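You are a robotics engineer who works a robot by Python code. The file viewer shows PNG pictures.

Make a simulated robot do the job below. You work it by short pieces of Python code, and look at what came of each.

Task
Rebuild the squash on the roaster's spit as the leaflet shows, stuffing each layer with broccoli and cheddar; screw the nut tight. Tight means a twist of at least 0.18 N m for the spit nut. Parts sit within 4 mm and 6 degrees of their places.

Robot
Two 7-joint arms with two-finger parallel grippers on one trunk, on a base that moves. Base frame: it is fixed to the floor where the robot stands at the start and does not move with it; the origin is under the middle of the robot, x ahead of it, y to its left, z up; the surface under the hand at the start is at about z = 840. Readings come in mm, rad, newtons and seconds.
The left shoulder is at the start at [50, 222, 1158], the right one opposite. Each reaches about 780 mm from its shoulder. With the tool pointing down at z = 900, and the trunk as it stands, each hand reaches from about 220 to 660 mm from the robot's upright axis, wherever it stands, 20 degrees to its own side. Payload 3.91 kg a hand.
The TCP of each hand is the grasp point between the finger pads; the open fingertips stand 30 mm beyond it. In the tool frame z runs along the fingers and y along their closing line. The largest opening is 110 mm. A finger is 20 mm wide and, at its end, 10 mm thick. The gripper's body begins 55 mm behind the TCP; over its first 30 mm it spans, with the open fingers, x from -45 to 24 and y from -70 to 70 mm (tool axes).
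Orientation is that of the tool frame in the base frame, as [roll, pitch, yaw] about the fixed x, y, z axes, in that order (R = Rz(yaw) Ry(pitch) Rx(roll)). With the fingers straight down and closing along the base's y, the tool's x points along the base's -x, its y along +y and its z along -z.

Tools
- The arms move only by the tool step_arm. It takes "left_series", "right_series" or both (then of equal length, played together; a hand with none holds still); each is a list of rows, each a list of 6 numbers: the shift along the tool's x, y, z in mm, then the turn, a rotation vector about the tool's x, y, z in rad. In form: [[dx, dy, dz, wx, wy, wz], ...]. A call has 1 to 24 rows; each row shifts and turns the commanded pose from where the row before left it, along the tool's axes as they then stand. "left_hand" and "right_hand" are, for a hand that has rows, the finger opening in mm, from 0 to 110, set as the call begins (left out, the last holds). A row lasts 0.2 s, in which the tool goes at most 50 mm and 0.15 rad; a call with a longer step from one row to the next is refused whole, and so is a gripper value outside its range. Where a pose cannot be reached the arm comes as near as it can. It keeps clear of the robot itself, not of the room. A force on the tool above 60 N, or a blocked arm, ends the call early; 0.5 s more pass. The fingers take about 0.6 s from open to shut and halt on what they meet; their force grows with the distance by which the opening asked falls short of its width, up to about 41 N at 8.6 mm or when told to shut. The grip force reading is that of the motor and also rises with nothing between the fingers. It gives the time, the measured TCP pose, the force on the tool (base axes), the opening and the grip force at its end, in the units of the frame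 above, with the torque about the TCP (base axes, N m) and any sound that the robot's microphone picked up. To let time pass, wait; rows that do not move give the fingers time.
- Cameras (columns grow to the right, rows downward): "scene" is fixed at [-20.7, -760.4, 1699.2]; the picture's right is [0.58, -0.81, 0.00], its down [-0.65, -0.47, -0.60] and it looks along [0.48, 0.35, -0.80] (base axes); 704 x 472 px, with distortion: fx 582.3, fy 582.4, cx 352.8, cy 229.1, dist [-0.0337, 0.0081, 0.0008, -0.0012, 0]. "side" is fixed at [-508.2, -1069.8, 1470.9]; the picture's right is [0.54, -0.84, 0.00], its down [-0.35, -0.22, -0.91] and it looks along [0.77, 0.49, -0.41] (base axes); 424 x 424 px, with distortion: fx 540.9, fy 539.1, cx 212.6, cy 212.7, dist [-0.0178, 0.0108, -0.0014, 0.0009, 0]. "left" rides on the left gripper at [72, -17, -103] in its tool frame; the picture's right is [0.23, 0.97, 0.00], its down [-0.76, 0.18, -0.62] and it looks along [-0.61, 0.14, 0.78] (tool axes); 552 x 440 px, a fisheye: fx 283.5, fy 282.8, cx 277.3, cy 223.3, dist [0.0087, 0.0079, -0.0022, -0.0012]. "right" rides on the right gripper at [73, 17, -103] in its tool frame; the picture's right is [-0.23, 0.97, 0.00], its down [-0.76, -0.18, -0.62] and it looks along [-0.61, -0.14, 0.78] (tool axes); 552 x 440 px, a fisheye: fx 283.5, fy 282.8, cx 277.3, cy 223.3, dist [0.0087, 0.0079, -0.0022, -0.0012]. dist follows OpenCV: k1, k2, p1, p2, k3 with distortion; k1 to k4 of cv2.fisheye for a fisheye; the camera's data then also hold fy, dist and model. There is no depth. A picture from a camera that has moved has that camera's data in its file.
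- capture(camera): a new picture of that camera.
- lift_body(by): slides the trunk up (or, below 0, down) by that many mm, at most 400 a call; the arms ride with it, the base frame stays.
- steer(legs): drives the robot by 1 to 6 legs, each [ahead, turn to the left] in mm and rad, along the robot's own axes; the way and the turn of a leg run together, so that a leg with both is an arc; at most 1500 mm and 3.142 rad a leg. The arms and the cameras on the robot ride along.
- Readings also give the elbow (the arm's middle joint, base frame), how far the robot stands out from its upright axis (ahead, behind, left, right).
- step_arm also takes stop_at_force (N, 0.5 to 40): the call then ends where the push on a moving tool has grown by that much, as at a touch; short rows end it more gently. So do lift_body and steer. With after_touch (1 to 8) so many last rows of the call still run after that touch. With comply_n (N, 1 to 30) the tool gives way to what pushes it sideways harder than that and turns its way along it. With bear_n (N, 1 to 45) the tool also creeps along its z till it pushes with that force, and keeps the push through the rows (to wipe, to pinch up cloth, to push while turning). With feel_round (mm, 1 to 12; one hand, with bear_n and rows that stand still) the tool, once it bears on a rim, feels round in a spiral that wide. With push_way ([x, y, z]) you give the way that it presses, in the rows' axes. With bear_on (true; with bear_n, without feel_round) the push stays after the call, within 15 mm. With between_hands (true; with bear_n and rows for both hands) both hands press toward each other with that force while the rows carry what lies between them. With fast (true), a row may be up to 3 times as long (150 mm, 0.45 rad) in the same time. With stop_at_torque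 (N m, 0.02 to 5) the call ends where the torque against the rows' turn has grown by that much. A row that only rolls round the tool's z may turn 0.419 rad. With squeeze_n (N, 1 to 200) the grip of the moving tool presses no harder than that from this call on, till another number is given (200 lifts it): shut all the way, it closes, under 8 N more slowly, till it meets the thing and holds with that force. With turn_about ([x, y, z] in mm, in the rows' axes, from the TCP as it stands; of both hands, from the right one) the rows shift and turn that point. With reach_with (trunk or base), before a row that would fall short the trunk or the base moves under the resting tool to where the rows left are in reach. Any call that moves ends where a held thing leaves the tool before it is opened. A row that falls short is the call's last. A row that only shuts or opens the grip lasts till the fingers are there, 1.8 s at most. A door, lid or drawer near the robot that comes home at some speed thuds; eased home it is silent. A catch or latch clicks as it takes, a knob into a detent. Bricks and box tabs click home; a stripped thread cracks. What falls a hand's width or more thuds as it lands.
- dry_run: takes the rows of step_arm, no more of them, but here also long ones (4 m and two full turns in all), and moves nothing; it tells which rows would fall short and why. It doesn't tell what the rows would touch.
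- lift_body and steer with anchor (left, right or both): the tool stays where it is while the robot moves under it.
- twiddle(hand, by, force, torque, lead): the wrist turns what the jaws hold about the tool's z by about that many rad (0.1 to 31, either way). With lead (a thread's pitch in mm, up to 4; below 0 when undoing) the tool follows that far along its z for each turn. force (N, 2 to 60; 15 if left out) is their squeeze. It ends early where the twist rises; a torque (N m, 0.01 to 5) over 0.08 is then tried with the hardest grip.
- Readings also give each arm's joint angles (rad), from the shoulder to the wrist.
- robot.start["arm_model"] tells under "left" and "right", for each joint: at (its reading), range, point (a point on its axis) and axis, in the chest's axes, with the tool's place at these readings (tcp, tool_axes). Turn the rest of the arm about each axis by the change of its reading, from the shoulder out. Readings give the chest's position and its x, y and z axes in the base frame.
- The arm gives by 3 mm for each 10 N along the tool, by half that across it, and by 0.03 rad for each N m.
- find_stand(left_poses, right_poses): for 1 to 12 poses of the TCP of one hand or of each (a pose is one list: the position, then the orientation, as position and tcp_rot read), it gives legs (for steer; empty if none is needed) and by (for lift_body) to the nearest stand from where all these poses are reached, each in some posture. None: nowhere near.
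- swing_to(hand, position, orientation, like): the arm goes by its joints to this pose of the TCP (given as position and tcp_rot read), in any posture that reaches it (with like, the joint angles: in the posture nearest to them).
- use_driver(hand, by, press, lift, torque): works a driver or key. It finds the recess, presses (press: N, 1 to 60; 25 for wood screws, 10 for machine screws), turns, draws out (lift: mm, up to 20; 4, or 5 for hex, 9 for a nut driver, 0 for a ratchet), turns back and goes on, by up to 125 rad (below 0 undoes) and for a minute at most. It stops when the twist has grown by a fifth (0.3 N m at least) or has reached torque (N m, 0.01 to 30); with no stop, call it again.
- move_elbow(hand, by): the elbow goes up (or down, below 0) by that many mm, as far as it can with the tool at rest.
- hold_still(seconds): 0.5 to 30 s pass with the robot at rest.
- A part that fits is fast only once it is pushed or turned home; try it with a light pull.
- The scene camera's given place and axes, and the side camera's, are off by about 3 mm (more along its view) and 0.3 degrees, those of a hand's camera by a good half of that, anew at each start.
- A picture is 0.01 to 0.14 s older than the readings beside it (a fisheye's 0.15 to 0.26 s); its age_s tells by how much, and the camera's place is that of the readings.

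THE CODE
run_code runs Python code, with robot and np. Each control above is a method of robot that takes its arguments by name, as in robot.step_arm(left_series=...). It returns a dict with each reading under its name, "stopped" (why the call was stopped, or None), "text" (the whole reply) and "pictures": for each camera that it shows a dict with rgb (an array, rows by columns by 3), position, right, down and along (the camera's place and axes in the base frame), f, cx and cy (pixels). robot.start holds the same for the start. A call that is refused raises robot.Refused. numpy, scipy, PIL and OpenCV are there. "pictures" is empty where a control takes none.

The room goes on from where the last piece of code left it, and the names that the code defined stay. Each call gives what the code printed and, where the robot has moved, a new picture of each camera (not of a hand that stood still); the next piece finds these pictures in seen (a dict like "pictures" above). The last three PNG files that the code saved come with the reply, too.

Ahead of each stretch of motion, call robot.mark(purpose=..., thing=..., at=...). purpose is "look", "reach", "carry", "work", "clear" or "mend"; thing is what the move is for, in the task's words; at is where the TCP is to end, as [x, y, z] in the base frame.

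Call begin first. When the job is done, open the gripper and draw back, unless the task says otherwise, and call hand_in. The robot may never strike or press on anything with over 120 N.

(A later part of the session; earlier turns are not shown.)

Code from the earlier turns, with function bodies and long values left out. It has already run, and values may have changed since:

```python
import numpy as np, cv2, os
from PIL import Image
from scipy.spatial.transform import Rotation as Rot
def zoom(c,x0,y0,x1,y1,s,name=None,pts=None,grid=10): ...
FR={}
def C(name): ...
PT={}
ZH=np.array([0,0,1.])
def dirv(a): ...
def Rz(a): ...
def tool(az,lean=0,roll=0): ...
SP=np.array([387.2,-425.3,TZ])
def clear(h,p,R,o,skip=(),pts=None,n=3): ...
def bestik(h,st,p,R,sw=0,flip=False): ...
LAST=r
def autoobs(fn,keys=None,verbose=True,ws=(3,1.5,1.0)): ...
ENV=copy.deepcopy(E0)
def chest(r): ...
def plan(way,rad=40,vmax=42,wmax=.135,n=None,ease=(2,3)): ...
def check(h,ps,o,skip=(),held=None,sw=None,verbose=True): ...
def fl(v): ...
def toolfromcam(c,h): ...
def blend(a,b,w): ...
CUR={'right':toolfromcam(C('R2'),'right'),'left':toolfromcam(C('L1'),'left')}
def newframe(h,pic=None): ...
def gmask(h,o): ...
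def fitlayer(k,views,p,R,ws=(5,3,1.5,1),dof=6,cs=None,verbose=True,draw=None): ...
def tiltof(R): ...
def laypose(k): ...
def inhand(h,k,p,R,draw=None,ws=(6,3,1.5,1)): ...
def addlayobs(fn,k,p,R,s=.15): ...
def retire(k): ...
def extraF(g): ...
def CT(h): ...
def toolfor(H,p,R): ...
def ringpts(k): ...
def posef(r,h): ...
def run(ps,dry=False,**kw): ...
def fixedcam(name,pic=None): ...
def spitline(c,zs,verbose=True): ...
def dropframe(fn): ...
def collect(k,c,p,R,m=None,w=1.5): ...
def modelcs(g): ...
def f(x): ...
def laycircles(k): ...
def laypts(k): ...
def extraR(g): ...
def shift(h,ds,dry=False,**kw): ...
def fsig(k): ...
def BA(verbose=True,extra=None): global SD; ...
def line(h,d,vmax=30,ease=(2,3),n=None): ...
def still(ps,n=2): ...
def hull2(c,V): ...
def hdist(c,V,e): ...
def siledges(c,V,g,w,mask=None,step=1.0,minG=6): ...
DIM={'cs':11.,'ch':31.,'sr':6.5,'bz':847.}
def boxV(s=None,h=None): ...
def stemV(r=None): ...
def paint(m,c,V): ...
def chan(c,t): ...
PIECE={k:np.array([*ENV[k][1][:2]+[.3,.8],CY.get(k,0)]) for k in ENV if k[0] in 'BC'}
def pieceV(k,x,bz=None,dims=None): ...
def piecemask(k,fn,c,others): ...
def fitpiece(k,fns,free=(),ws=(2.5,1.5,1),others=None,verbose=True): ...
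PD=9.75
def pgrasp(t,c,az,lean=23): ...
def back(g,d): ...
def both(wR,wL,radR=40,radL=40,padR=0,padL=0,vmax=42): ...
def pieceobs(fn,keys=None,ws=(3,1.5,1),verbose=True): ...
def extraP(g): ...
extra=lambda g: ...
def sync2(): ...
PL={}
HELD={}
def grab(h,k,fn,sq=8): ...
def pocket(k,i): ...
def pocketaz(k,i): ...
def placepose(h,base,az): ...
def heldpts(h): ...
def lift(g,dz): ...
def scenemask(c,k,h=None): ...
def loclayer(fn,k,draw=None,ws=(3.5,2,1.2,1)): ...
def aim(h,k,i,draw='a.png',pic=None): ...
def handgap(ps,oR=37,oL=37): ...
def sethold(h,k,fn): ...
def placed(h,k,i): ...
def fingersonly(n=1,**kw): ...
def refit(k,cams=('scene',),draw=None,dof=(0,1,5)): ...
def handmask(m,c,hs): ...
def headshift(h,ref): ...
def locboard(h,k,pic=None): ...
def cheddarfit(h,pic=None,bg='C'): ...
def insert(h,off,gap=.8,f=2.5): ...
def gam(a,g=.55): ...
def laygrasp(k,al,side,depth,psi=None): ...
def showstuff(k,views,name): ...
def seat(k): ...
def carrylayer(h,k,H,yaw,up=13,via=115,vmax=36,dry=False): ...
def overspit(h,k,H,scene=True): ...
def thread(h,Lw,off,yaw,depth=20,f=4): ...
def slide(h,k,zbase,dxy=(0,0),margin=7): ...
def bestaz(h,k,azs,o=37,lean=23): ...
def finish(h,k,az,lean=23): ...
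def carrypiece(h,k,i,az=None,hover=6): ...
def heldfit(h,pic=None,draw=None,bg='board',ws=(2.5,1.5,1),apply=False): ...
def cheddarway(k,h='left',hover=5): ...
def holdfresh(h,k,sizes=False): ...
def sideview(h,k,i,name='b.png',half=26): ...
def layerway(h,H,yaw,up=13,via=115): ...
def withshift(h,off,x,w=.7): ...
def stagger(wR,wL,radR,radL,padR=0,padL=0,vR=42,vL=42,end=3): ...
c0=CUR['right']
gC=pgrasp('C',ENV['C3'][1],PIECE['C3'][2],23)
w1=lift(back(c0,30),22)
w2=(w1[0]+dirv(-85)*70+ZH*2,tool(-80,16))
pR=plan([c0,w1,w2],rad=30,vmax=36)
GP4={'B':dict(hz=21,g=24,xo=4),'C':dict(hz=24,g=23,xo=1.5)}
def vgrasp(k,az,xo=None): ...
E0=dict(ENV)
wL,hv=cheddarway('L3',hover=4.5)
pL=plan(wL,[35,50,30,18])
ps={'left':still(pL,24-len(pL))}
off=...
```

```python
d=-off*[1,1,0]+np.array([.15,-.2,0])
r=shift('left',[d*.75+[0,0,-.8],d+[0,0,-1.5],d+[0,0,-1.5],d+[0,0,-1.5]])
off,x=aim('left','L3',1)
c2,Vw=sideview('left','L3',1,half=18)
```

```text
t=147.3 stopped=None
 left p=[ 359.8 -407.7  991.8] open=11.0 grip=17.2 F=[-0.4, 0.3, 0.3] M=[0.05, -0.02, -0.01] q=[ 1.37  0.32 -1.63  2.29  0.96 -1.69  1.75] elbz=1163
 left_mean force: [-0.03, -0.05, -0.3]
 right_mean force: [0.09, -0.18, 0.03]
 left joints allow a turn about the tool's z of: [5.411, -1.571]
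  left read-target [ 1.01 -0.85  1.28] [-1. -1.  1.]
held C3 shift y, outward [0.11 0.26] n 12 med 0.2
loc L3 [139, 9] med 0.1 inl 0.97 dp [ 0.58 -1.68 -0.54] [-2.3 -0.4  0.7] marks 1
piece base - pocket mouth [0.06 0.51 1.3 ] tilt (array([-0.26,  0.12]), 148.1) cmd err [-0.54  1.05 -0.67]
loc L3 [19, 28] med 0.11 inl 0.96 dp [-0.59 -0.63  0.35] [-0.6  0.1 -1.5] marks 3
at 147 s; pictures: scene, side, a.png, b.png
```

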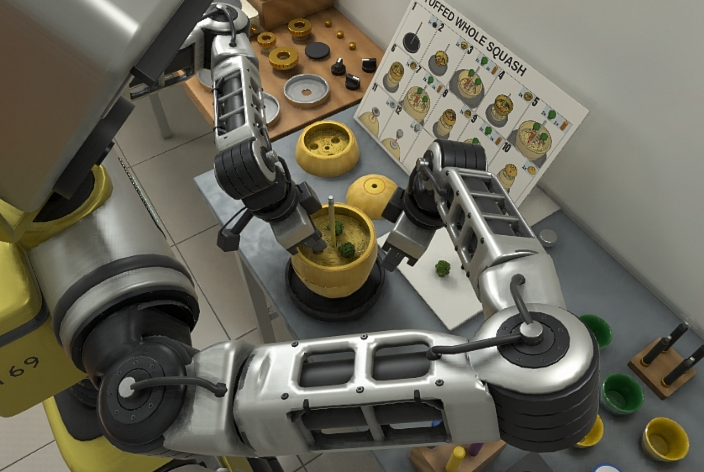

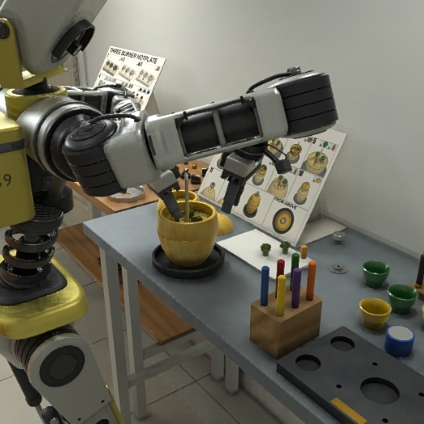

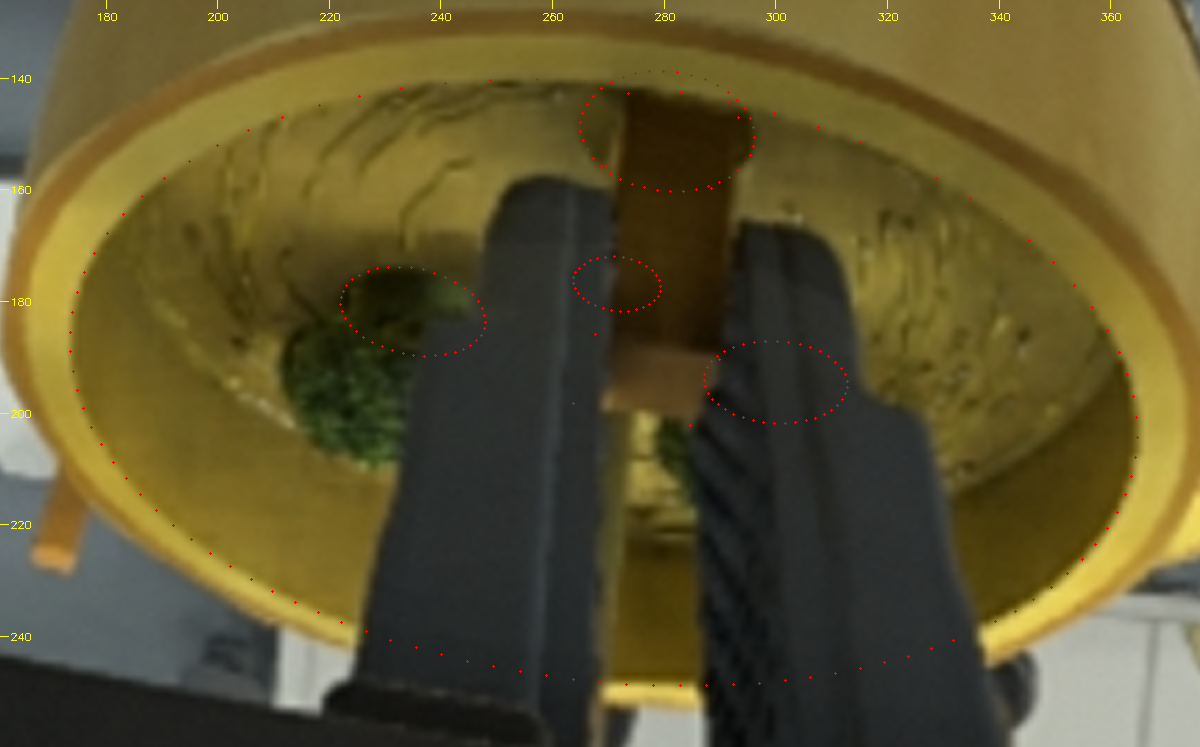

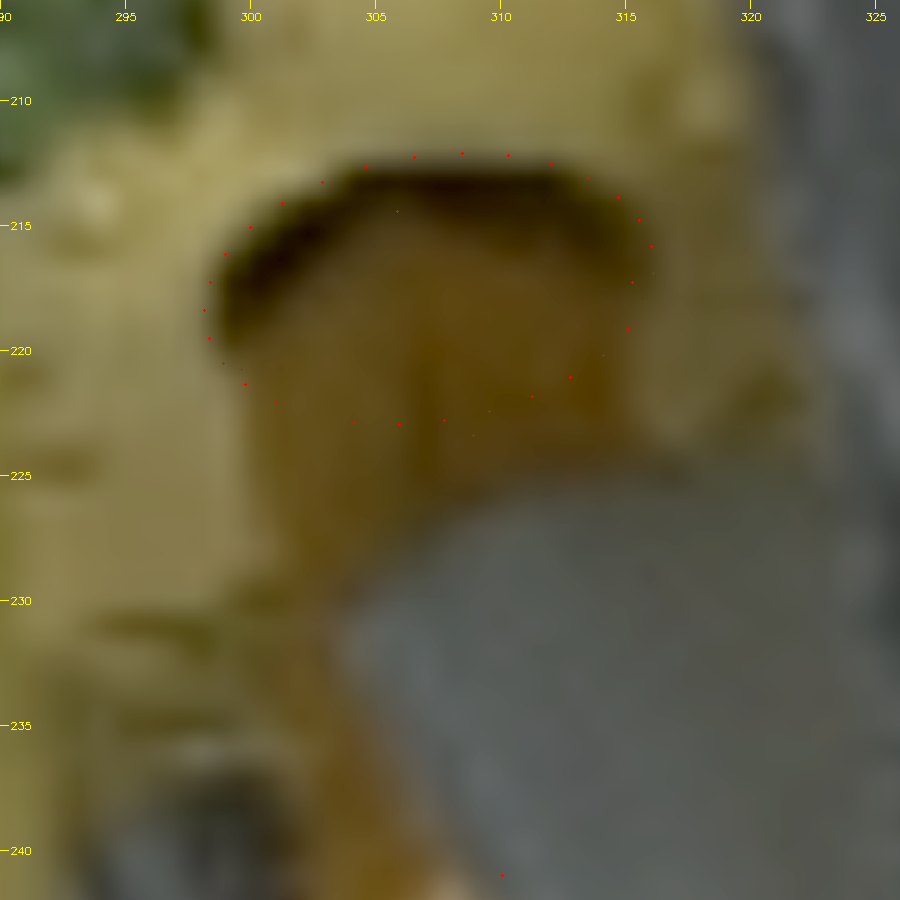

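```python
def softinsert(h,off,aimat=(0,0,0),gap=.5,f=2.5):
    d=(np.array(aimat)-off)*[1,1,0];D=off[2]+PD-gap;z0=CUR[h][0][2];ref=robot.capture(camera=h)['pictures'][h]['rgb'];e=off[2]
    zs=[e*.3,e*.7+.2,e+.8,e+2.3,e+4.6,e+7,D-.7,D]
    r=shift(h,[d+[0,0,-z] for z in zs],stop_at_force=f)
    print('went down',round(z0-posef(r,h)[0][2],1),'of',round(D,1));headshift(h,ref);return r
r=softinsert('left',off,(.1,-.25,0))
```

```text
t=149.1 stopped=None
 left p=[ 358.6 -405.8  980.6] open=11.0 grip=17.0 F=[1.2, -0.3, 0.4] M=[-0.02, 0.02, 0.02] q=[ 1.35  0.32 -1.65  2.28  0.92 -1.67  1.75] elbz=1154
 left joints allow a turn about the tool's z of: [5.411, -1.571]
  left read-target [-0.09  1.1   0.79] [-1. -1.  1.]
went down 9.8 of 10.5
piece moved in the fingers (px) 0 0 0.88
at 149 s; pictures: scene, left, side
```

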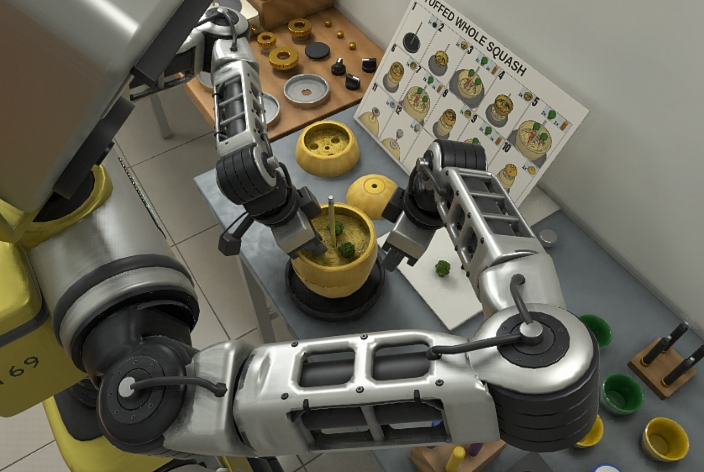

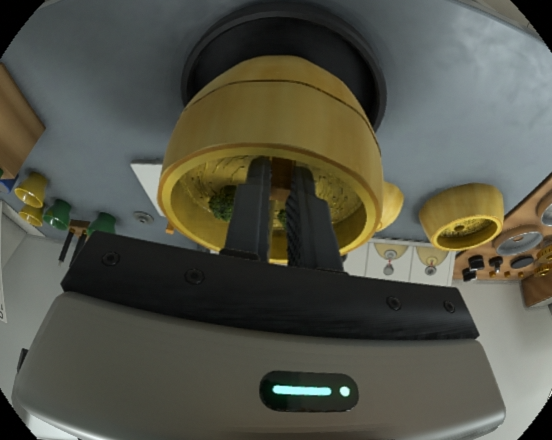

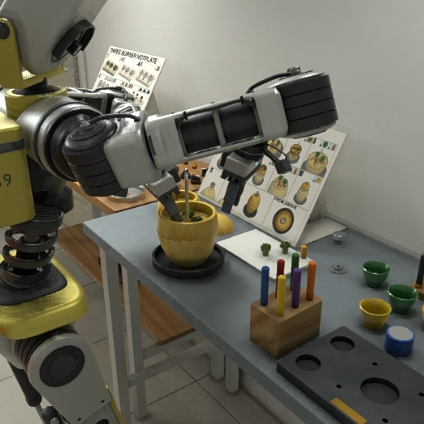

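```python
pl=robot.capture(camera='left')['pictures']['left'];Image.fromarray(gam(zoom(pl,150,40,400,200,5),.8)).save('b.png')
print(laypose('L4')[0],tiltof(laypose('L4')[1]),PL['L2'][0],PL['L3'][0])
ch=chest(LAST);Lp=laypose('L4');E0=dict(ENV)
res=[]
for side in (1,-1):
  for psi in (15,25,32):
    for al in range(-180,180,15):
        g=laygrasp('L4',al,side,14,psi);Hh=(g[1].T@(Lp[0]-g[0]),g[1].T@Lp[1])
        q,e,mg,j,pts=bestik('left',ch,*g,sw=-5)
        if e>2 or mg<.08: continue
        cl=clear('left',*g,18,('L4',),pts,1)[0]
        for yaw in (28.4,-91.6):
            out=[]
            for z in (1075,1010,968.4):
                t=toolfor(Hh,np.array([*SP[:2],z]),Rz(yaw));q2,e2,mg2,j2,pts2=bestik('left',ch,*t,sw=-5)
                out.append((mg2 if e2<2 else -1,j2,clear('left',*t,18,('L4',),pts2,1)[0]))
            m=min(o[0] for o in out);c_=min(o[2] for o in out)
            if m>.08 and c_[0]>4: res.append((round(min(m,mg),2),side,psi,al,yaw,'pick m%.2f/j%d'%(mg,j),cl,'place',['%.2f/j%d'%o[:2] for o in out],c_))
for x in sorted(res,reverse=True)[:25]: print(x)
```

```text
[ 620.73 -232.49  839.77] (array([0., 0.]), -2.5) [ 387.93 -425.06  889.77] [ 389.36 -425.69  929.07]
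(np.float64(0.66), -1, 32, 0, -91.6, 'pick m0.84/j7', (15.3, 'f:table'), 'place', ['0.66/j6', '0.74/j6', '0.79/j6'], (15.7, 'f:spit'))
(np.float64(0.63), -1, 25, 0, -91.6, 'pick m0.63/j7', (15.9, 'f:table'), 'place', ['0.68/j6', '0.76/j4', '0.77/j4'], (8.4, 'b:spit'))
(np.float64(0.56), -1, 25, -15, -91.6, 'pick m1.06/j4', (15.9, 'f:table'), 'place', ['0.56/j6', '0.65/j6', '0.71/j6'], (8.4, 'b:spit'))
(np.float64(0.51), -1, 32, -15, -91.6, 'pick m1.13/j4', (15.3, 'f:table'), 'place', ['0.51/j6', '0.59/j6', '0.64/j6'], (15.7, 'f:spit'))
(np.float64(0.49), -1, 25, -90, 28.4, 'pick m0.49/j6', (15.9, 'f:table'), 'place', ['0.59/j4', '0.56/j4', '0.56/j4'], (8.4, 'b:spit'))
(np.float64(0.48), -1, 32, -75, 28.4, 'pick m0.48/j6', (15.3, 'f:table'), 'place', ['0.50/j4', '0.48/j4', '0.49/j4'], (15.7, 'f:spit'))
(np.float64(0.46), -1, 25, -75, 28.4, 'pick m0.63/j6', (15.9, 'f:table'), 'place', ['0.46/j7', '0.46/j4', '0.46/j7'], (8.4, 'b:spit'))
(np.float64(0.44), -1, 25, -30, -91.6, 'pick m1.08/j6', (15.9, 'f:table'), 'place', ['0.44/j6', '0.52/j6', '0.58/j6'], (8.4, 'b:spit'))
(np.float64(0.37), -1, 25, -105, 28.4, 'pick m0.37/j6', (15.9, 'f:table'), 'place', ['0.69/j4', '0.66/j4', '0.67/j4'], (8.4, 'b:spit'))
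(np.float64(0.36), -1, 32, -30, -91.6, 'pick m0.95/j5', (15.3, 'f:table'), 'place', ['0.36/j6', '0.44/j6', '0.49/j6'], (15.7, 'f:spit'))
(np.float64(0.32), -1, 32, 45, -91.6, 'pick m0.32/j7', (15.3, 'f:table'), 'place', ['0.50/j4', '0.48/j4', '0.49/j4'], (15.7, 'f:spit'))
(np.float64(0.32), -1, 32, -90, 28.4, 'pick m0.32/j6', (15.3, 'f:table'), 'place', ['0.63/j4', '0.61/j4', '0.62/j4'], (15.7, 'f:spit'))
(np.float64(0.31), -1, 25, -45, -91.6, 'pick m0.94/j6', (15.9, 'f:table'), 'place', ['0.31/j6', '0.39/j6', '0.45/j6'], (8.4, 'b:spit'))
(np.float64(0.3), -1, 32, 15, -91.6, 'pick m0.30/j7', (15.3, 'f:table'), 'place', ['0.75/j4', '0.73/j4', '0.75/j4'], (15.7, 'f:spit'))
(np.float64(0.3), -1, 25, 45, -91.6, 'pick m0.30/j7', (15.9, 'f:table'), 'place', ['0.46/j7', '0.46/j4', '0.46/j7'], (8.4, 'b:spit'))
(np.float64(0.28), 1, 25, -15, -91.6, 'pick m0.46/j6', (15.9, 'f:table'), 'place', ['0.31/j4', '0.28/j4', '0.28/j4'], (8.4, 'b:spit'))
(np.float64(0.28), -1, 25, -120, 28.4, 'pick m0.28/j6', (15.9, 'f:table'), 'place', ['0.68/j6', '0.76/j4', '0.77/j4'], (8.4, 'b:spit'))
(np.float64(0.27), 1, 25, 165, 28.4, 'pick m0.51/j6', (15.9, 'f:table'), 'place', ['0.30/j4', '0.27/j4', '0.28/j4'], (8.4, 'b:spit'))
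(np.float64(0.27), 1, 25, -75, -91.6, 'pick m0.71/j4', (15.9, 'f:table'), 'place', ['0.30/j4', '0.27/j4', '0.28/j4'], (8.4, 'b:spit'))
(np.float64(0.26), 1, 32, 150, 28.4, 'pick m0.36/j6', (15.3, 'f:table'), 'place', ['0.28/j4', '0.26/j4', '0.26/j7'], (15.7, 'f:spit'))
(np.float64(0.26), 1, 32, -90, -91.6, 'pick m0.62/j4', (15.3, 'f:table'), 'place', ['0.28/j4', '0.26/j4', '0.26/j7'], (15.7, 'f:spit'))
(np.float64(0.24), 1, 32, -15, -91.6, 'pick m0.36/j6', (15.3, 'f:table'), 'place', ['0.26/j4', '0.24/j4', '0.26/j4'], (15.7, 'f:spit'))
(np.float64(0.24), 1, 25, 150, 28.4, 'pick m0.36/j6', (15.9, 'f:table'), 'place', ['0.30/j7', '0.27/j7', '0.24/j7'], (8.4, 'b:spit'))
(np.float64(0.24), 1, 25, -90, -91.6, 'pick m0.68/j4', (15.9, 'f:table'), 'place', ['0.30/j7', '0.27/j7', '0.24/j7'], (8.4, 'b:spit'))
(np.float64(0.23), 1, 25, 0, -91.6, 'pick m0.37/j6', (15.9, 'f:table'), 'place', ['0.23/j6', '0.31/j6', '0.36/j4'], (8.4, 'b:spit'))
at 149 s; pictures: b.png
```

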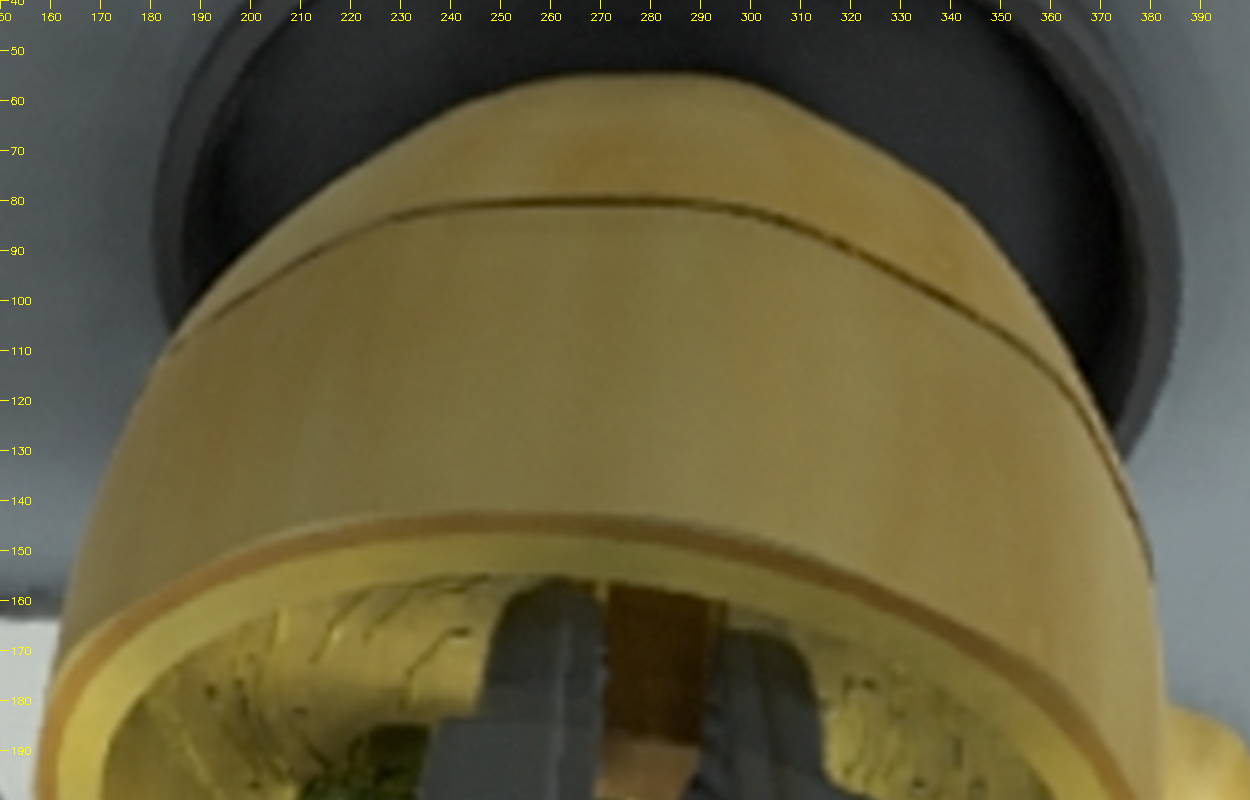

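```python
AL4,PSI4,DP4=-88,28,13
g4=laygrasp('L4',AL4,-1,DP4,PSI4);Rw=tool(AL4-90,0,22)
print(g4[0],g4[1][:,2],Rw[:,2],clear('left',*g4,18,(),None,4))
pre4=(g4[0]-Rw[:,2]*30,g4[1]);up4=(g4[0]-Rw[:,2]*75,g4[1])
c0=CUR['left'];w1=lift(back(c0,22),26);w1=(w1[0]+[4,8,0],w1[1])
wL=[c0,w1,(np.array([*(SP+dirv(80)*130)[:2],1040]),blend(c0,g4,.25)[1]),(up4[0]+[-25,-8,15],blend(c0,g4,.93)[1]),pre4]
gB=vgrasp('B6',-30);cR=CUR['right']
wR=[cR,(np.array([478,-566,1000.]),blend(cR,gB,.75)[1]),lift(gB,62),lift(gB,24)]
ps=stagger(wR,wL,[40,25],[24,70,40],padR=3,vR=30);print(len(ps['left']))
check('left',[c0]+ps['left'],20);check('right',ps['right'],36,skip=('B6',));handgap(ps);print(run(ps,dry=True))
```

```text
[ 633.29 -276.24  892.28] [-0.46 -0.35 -0.82] [ 0.01 -0.37 -0.93] [(2.1, 'f:L4'), (16.5, 'f:table'), (26.8, 'b:L4'), (40.2, 'b:leaflet')]
17
left 18 rows; joint margin (0.08, 4, 4) [('f:L3', (5.1, 0)), ('b:spit', (11.1, 0)), ('f:L4', (12.6, 13)), ('f:spit', (12.9, 0)), ('f:inB2', (15.2, 0)), ('f:inB7', (15.4, 0))]
right 17 rows; joint margin (0.54, 3, 0) [('f:B3', (32.1, 13)), ('f:L3', (48.6, 3)), ('f:table', (48.8, 13)), ('b:L3', (56.4, 13)), ('b:L2', (70.4, 13)), ('f:inB7', (75.8, 0))]
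hand gap (81, 0)
True
at 149 s; pictures: scene, side
```

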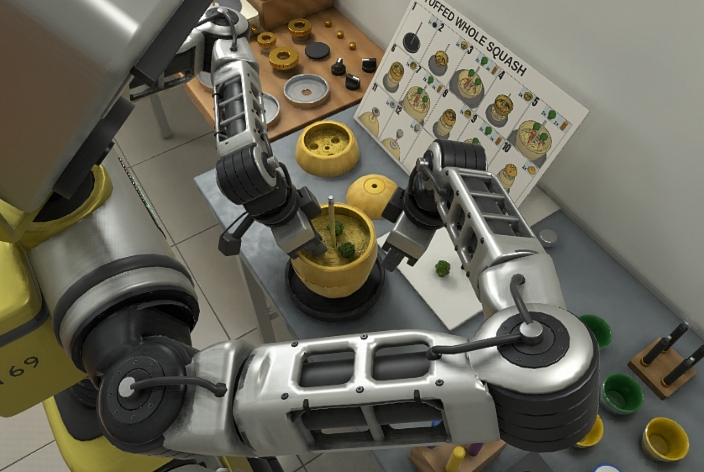

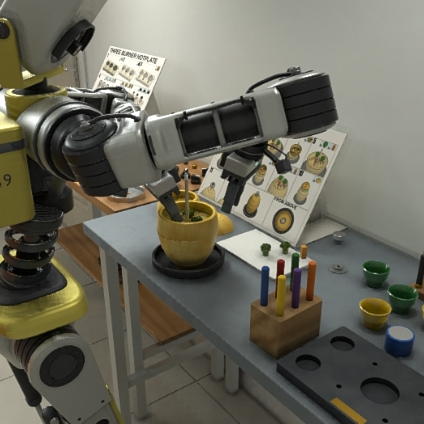

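```python
robot.mark(purpose='clear',thing='cheddar in the third layer',at=fl(w1[0]))
r=fingersonly(2,left_hand=19.5);placed('left','L3',1)
robot.mark(purpose='reach',thing='fourth squash layer (left hand) and broccoli (right hand)',at=fl(g4[0]))
r=run(ps,right_hand=37)
fnR=locboard('right','B6')
def loclay(h,k,draw=None):
    fn=newframe(h);autoobs(fn);pieceobs(fn);BA(extra=extra,verbose=False);sync2()
    q=fitlayer(k,[(C(fn),gmask(h,LAST[h+'_opening']+1.5))],*laypose(k),dof=[0,1,2,5],draw=draw);print(q[0]-laypose(k)[0],tiltof(q[1]))
    addlayobs(fn,k,*q);BA(extra=extra,verbose=False);sync2()
    tl=toolfromcam(C(fn),h);print('dp',FR[fn]['dp'][:3],'cmd err',tl[0]-CUR[h][0],laypose(k)[0]);CUR[h]=(tl[0],blend(CUR[h],tl,.5)[1]);return fn,tl
fn,tl=loclay('left','L4','a.png')
PL['L3']=refit('L3',('scene','side'));ENV['L3']=('L3',PL['L3'][0])
showstuff('L3',[fixedcam('scene'),fixedcam('side')],'b.png')
```

```text
t=149.9 None {'left': (19.9, 0.0, [0.0, -0.7, 0.4])}
t=153.4 stopped=None
 right p=[ 497.5 -567.9  919.1] open=36.8 grip=0.0 F=[1.1, 0.1, 1.0] M=[0.0, -0.06, 0.04] q=[ 1.63  0.32 -2.05  1.37 -1.41  1.13  1.15] elbz=1227
 left p=[ 633.5 -265.8  920.1] open=19.9 grip=0.1 F=[-0.4, 0.2, 0.3] M=[0.0, 0.0, -0.03] q=[ 1.2   0.59 -1.31  0.81  1.89 -1.62  0.47] elbz=1130
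 left_mean force: [0.02, 0.59, -0.11]
 right_mean force: [-0.35, 0.33, -0.48]
 left joints allow a turn about the tool's z of: [3.491, -2.618]
 right joints allow a turn about the tool's z of: [1.92, -4.014]
  right read-target [1.88 0.4  0.61] [ 0.  2. -1.]
  left read-target [ 0.69 -0.71 -0.08] [-3. -5. -2.]
Rf63 [('cap', [-0.0, 0.0])]
Rf63 []
Rf63 dp [ 0.33 -0.41  0.36] cmd err [ 0.47  0.27 -0.79]
B6 in tool [ 3.18  0.87 47.46]
Lf64 [('L4c', [-1.3, -0.3]), ('L4p1', [-1.1, -0.4]), ('cap', [-1.6, 0.3])]
Lf64 [('B3', [-0.8, 0.5]), ('B6', [-0.8, 0.5]), ('C4', [-0.8, 0.3])]
fit L4 n [75, 32, 11, 40, 29] med 0.1 inl 0.97
[-0.03 -0.01  0.12] (array([0., 0.]), -2.5)
dp [ 0.79 -0.07  0.32] cmd err [ 0.66 -0.16 -1.14] [ 620.71 -232.58  839.82]
fit L3 n [92, 71] med 0.1 inl 0.93
layer moved [0.11 0.01 0.  ] yaw 28.7
at 153 s; pictures: scene, right, left, side, a.png, b.png
```

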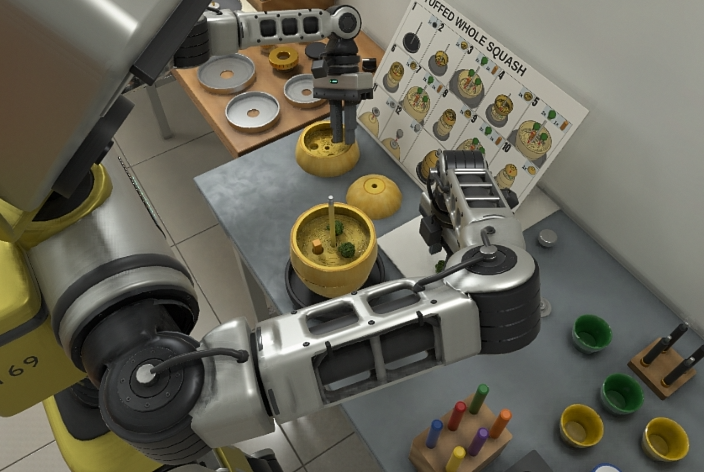

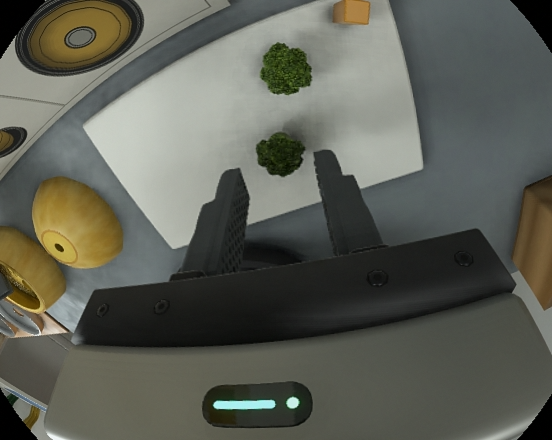

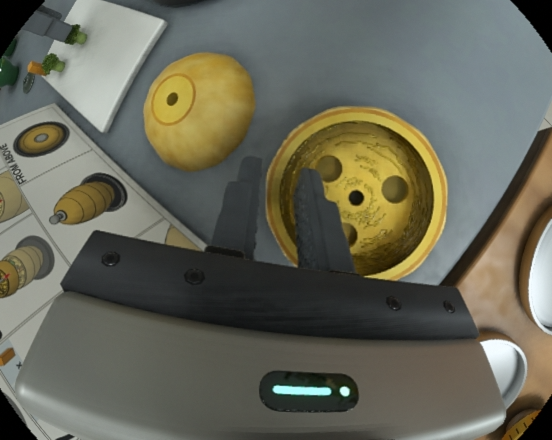

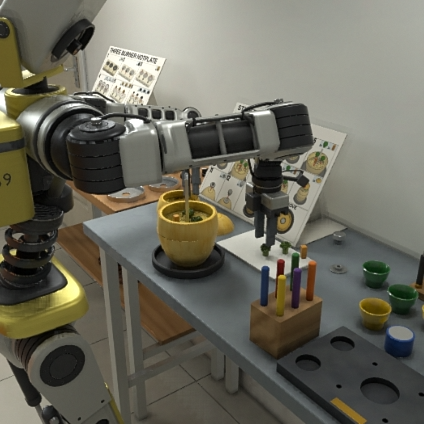

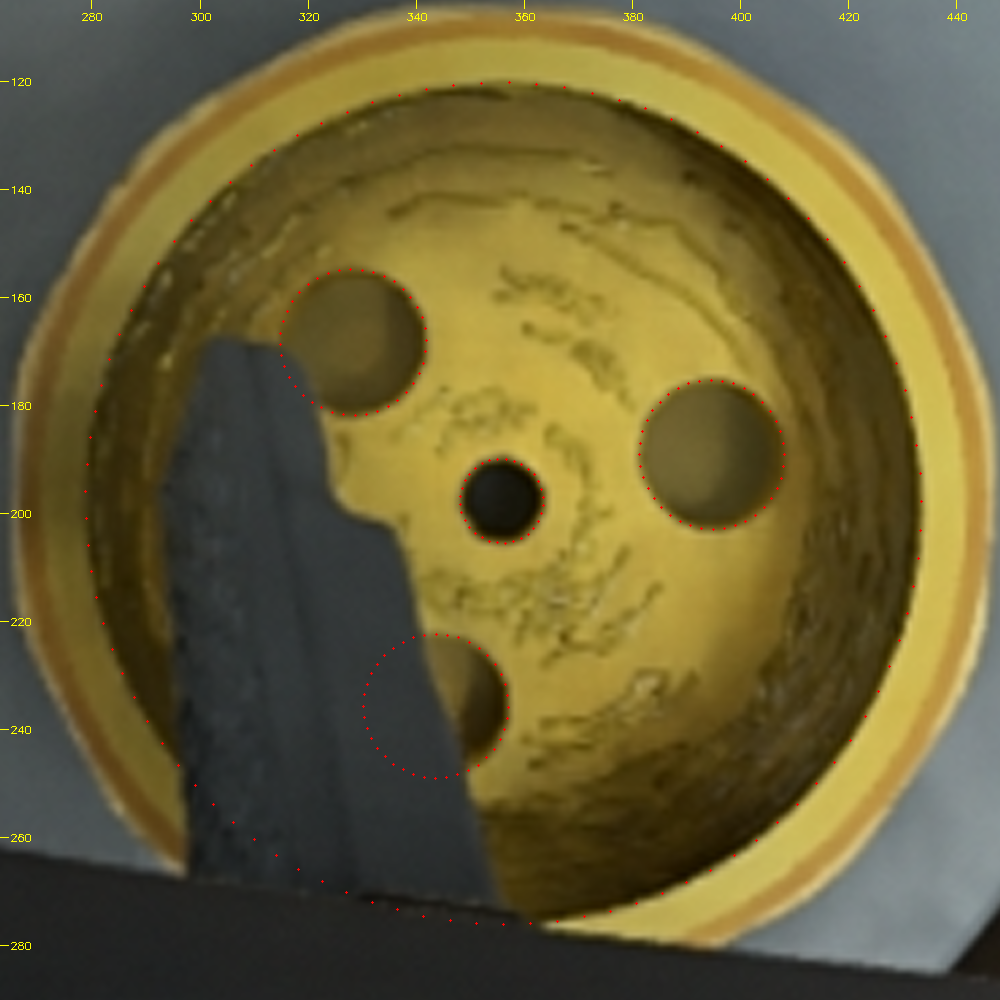

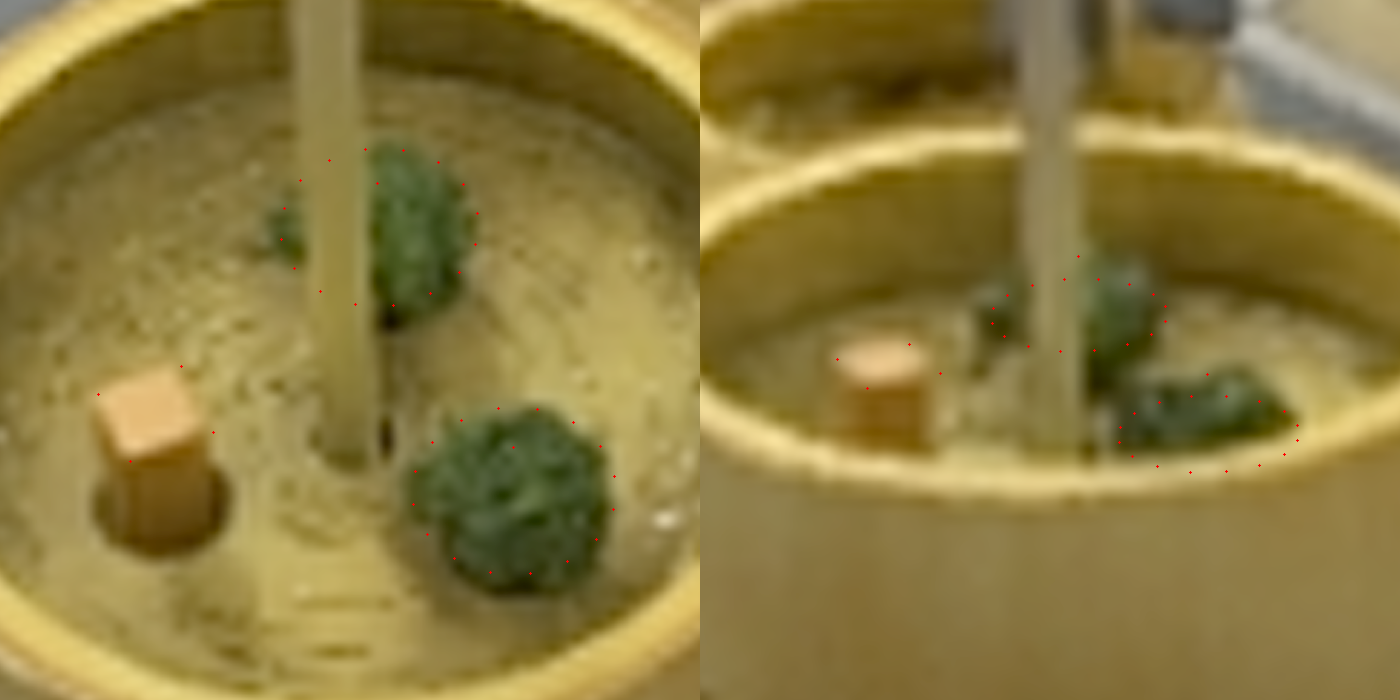

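```python
g4=laygrasp('L4',AL4,-1,DP4,PSI4);gB=vgrasp('B6',-30)
ps={'left':still(plan([CUR['left'],g4],n=5,ease=(1,3))),'right':still(plan([CUR['right'],gB],n=5,ease=(1,3)))}
check('left',ps['left'],20);check('right',ps['right'],36.8,skip=('B6',))
r=run(ps,stop_at_force=6)
fnR=locboard('right','B6')
fn,tl=loclay('left','L4');g4=laygrasp('L4',AL4,-1,DP4,PSI4);print('grasp in tool',tl[1].T@(g4[0]-tl[0]))
```

```text
left 7 rows; joint margin (0.39, 6, 0) [('f:L4', (1.8, 4)), ('f:table', (16.1, 4)), ('b:L4', (26.8, 4)), ('b:leaflet', (40.2, 4)), ('f:cap', (42.7, 4)), ('a:leaflet', (58.3, 4))]
right 7 rows; joint margin (0.5, 3, 2) [('f:table', (24.8, 4)), ('f:B3', (27.6, 2)), ('b:L3', (53.5, 4)), ('b:L2', (58.2, 4)), ('f:C4', (62.6, 1)), ('b:leaflet', (70.5, 4))]
t=155.4 stopped=None
 left p=[ 633.  -276.5  893.8] open=19.9 grip=0.1 F=[0.2, -0.2, -0.6] M=[0.01, -0.02, 0.04] q=[ 1.17  0.52 -1.31  0.7   1.87 -1.6   0.42] elbz=1120
 right p=[ 495.7 -568.4  893.5] open=36.8 grip=0.1 F=[0.1, -0.3, 0.4] M=[0.02, 0.01, -0.03] q=[ 1.58  0.31 -2.07  1.34 -1.43  1.09  1.15] elbz=1215
 left_mean force: [0.02, -0.33, -0.01]
 right_mean force: [0.09, -0.21, -0.08]
 left joints allow a turn about the tool's z of: [3.316, -2.618]
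 right joints allow a turn about the tool's z of: [1.92, -4.014]
  left read-target [-0.15 -0.05  1.36] [-0.  7.  3.]
  right read-target [ 0.07 -0.15 -1.06] [ 0.  2. -1.]
Rf65 [('cap', [-0.0, 0.0])]
Rf65 [('B6', [0.1, -0.1])]
Rf65 dp [-0.18  0.3   0.43] cmd err [-0.2   0.53 -0.38]
B6 in tool [ 4.44  0.33 23.17]
Lf66 [('L4c', [0.3, -0.5]), ('L4p1', [0.2, -0.5]), ('L4p2', [0.1, -0.7]), ('cap', [0.2, -0.6])]
Lf66 [('B3', [0.4, -0.3]), ('B6', [0.7, -0.5]), ('C4', [0.4, -0.5])]
fit L4 n [65, 32, 22, 40, 40] med 0.1 inl 0.92
[-0.    0.02  0.1 ] (array([0., 0.]), -2.4)
dp [0.01 0.28 0.1 ] cmd err [-0.15  0.03  0.52] [ 620.71 -232.62  839.89]
grasp in tool [-0.63  0.32  0.73]
at 155 s; pictures: scene, right, left, side
```

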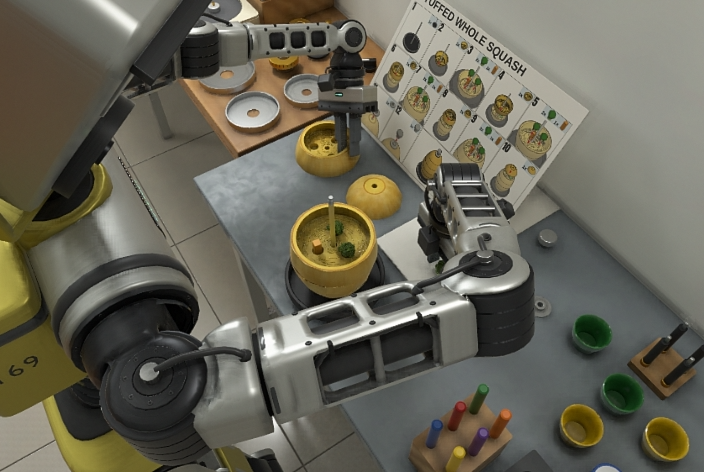

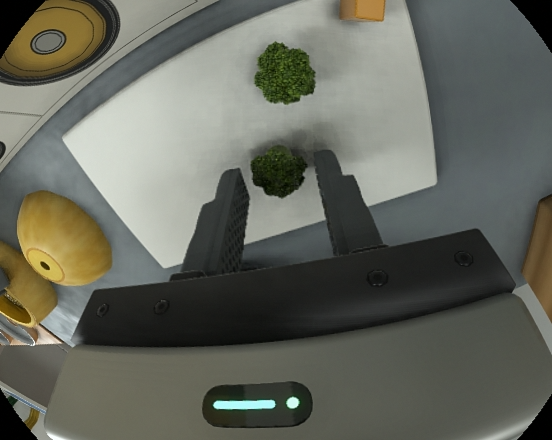

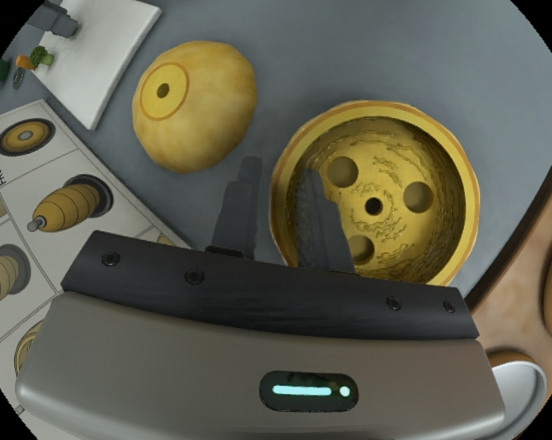

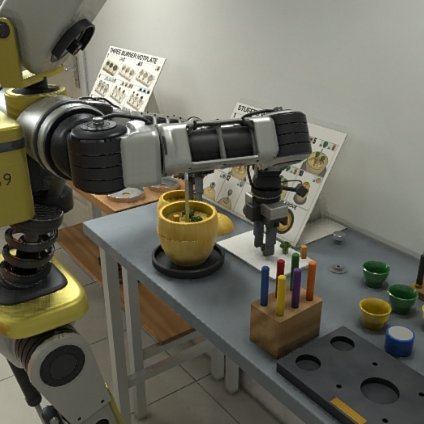

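```python
Lp=laypose('L4');H0=(tl[1].T@(Lp[0]-tl[0]),tl[1].T@Lp[1]);retire('L4')
r=fingersonly(2,left_hand=0,squeeze_n=36)
H=inhand('left','L4',*H0,draw='a.png');print(H[0]-H0[0],np.degrees(Rot.from_matrix(H[1]@H0[1].T).as_rotvec()))
r=fingersonly(2,right_hand=0,squeeze_n=8)
ENV['B6']=('B',np.array([*PT['xB6'][:2],DIM['bz']]));sethold('right','B6',fnR);print(HELD['right']['p'])
x=heldfit('right',draw='b.png')
```

```text
t=156.4 None {'left': (9.7, 33.6, [-0.9, 0.3, -0.8])}
fit L4 n [53, 32, 31, 40, 40] med 0.1 inl 0.93
[ 0.21 -1.3   0.07] [ 0.06  0.55 -0.11]
t=157.8 None {'right': (26.3, 9.0, [0.5, 0.4, 0.1])}
[ 4.47  0.   44.15]
held B6 shift y, outward [-0.66 -0.07] n 19 med 0.1
at 158 s; pictures: scene, right, left, side, a.png, b.png
```

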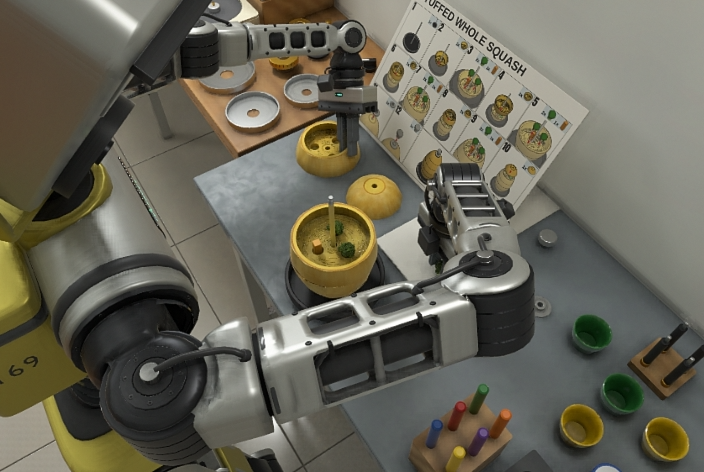

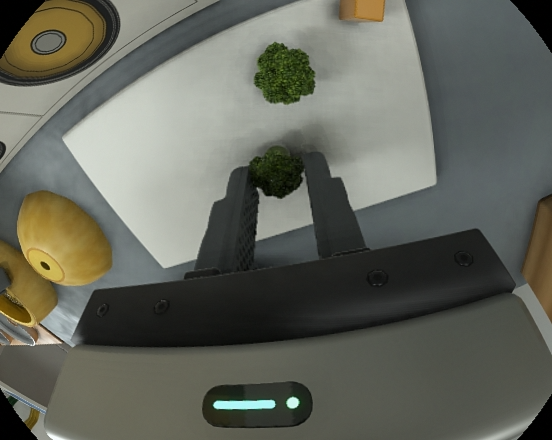

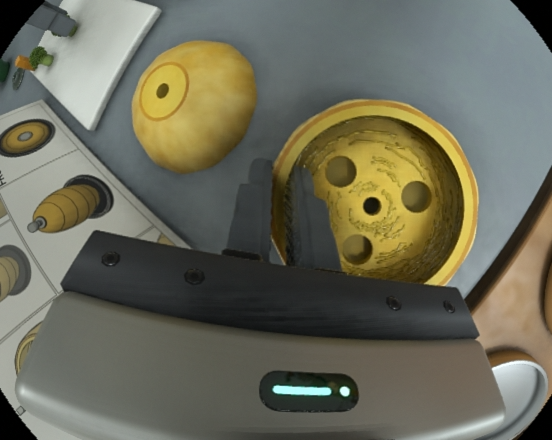

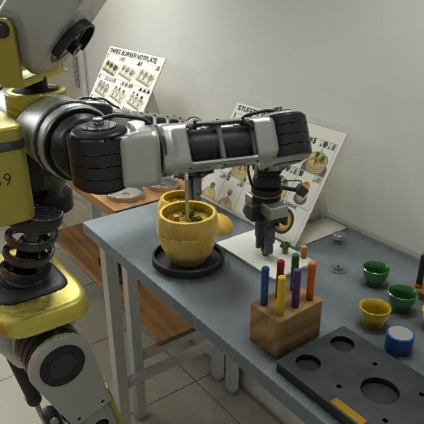

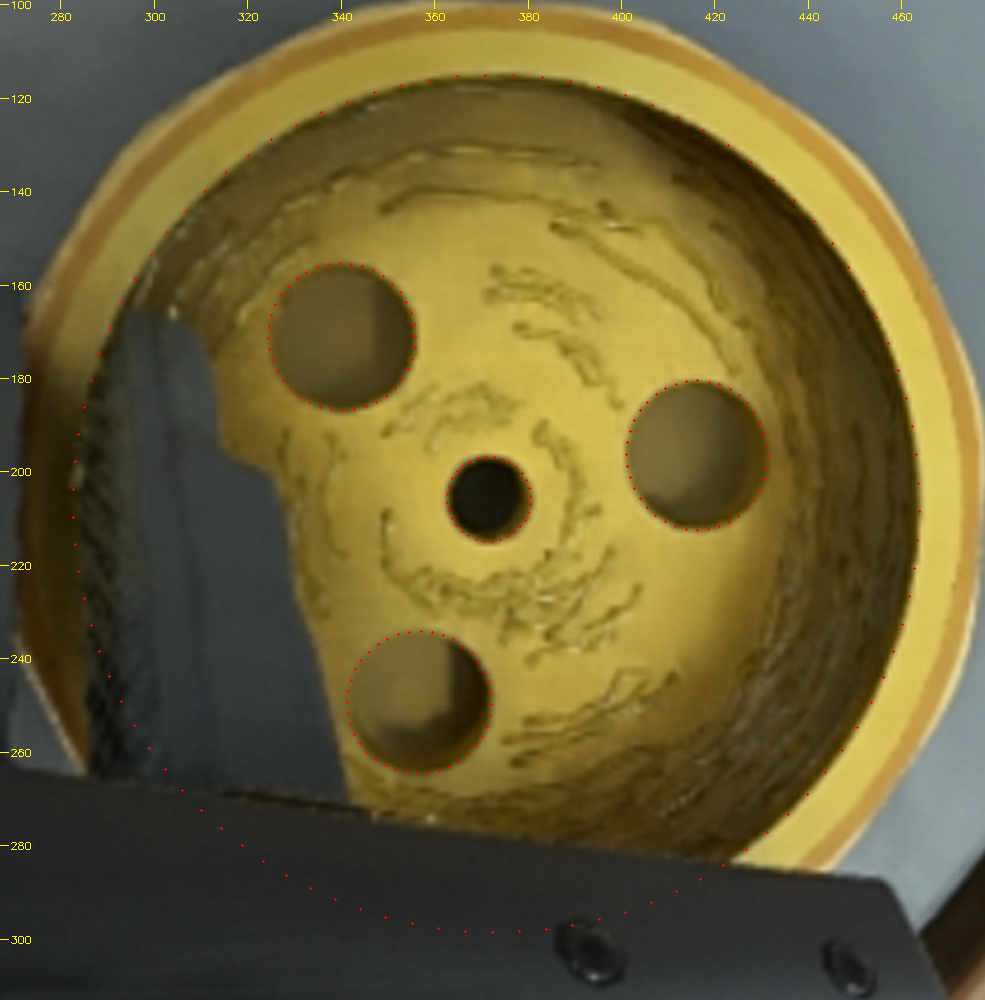

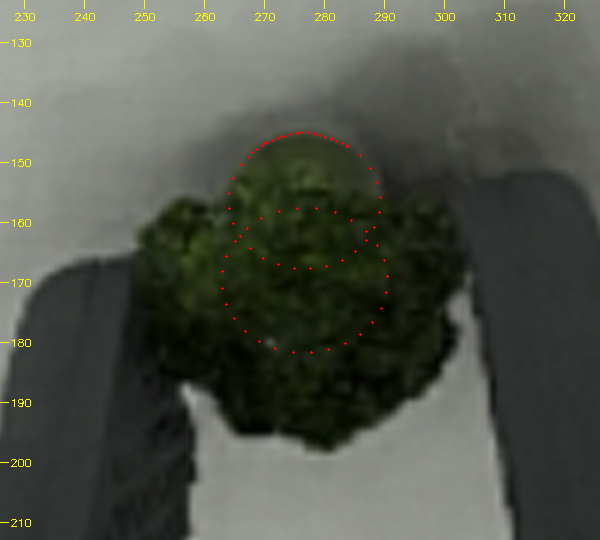

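```python
HELD['right']['p']=HELD['right']['p']+[x[1],x[0],0]
wL,hov=layerway('left',H,28.5)
pL=plan(wL,[70,60],vmax=36);ps={'left':still(pL,3)}
check('left',pL,10,skip=('L4',),held=ringpts('L4')@H[1].T+H[0])
if handgap({'left':pL,'right':[CUR['right']]*len(pL)})>45 and run(ps,dry=True):
    robot.mark(purpose='carry',thing='fourth squash layer',at=fl(toolfor(H,seat('L4'),Rz(28.5))[0]))
    r=run(ps);CUR['left']=(CUR['left'][0],blend(hov,posef(r,'left'),.25)[1])
    ENV.pop('L4')
    H,Lw,fn=overspit('left','L4',H)
```

```text
left 15 rows; joint margin (0.37, 6, 2) [('h:table', (11.1, 0)), ('h:spit', (22.0, 11)), ('h:leaflet', (28.0, 0)), ('f:table', (30.1, 0)), ('h:cap', (31.0, 0)), ('b:L4', (38.1, 0))]
hand gap (64, 14)
t=161.5 stopped=None
 left p=[ 419.8 -456.8 1127. ] open=9.6 grip=33.3 F=[0.3, 0.4, -2.6] M=[-0.08, -0.09, 0.0] q=[ 1.55  0.57 -1.33  1.94  1.76 -1.2   2.21] elbz=1220
 left_mean force: [-0.44, -0.32, -2.52]
 right_mean force: [-0.13, 0.05, 0.26]
 left joints allow a turn about the tool's z of: [5.236, -1.396]
  left read-target [-0.46 -0.5  -1.14] [-5. -4. -2.]
Lf67 []
Lf67 []
fit L4 n [53, 32, 31, 40, 40] med 0.11 inl 0.91
slip [-0.23  0.05  0.24] [ 0.23 -0.    0.19]
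hand cam [ 0.13 -0.42 11.8 ] (array([-0.43,  0.49]), 28.4) dp [0. 0. 0.] sd [0.55 0.55 0.55]
fit L4 n [64, 32, 40, 29, 21] med 0.1 inl 0.94
scene [ 0.65 -0.46 11.8 ]
at 162 s; pictures: scene, left, side, a.png
```

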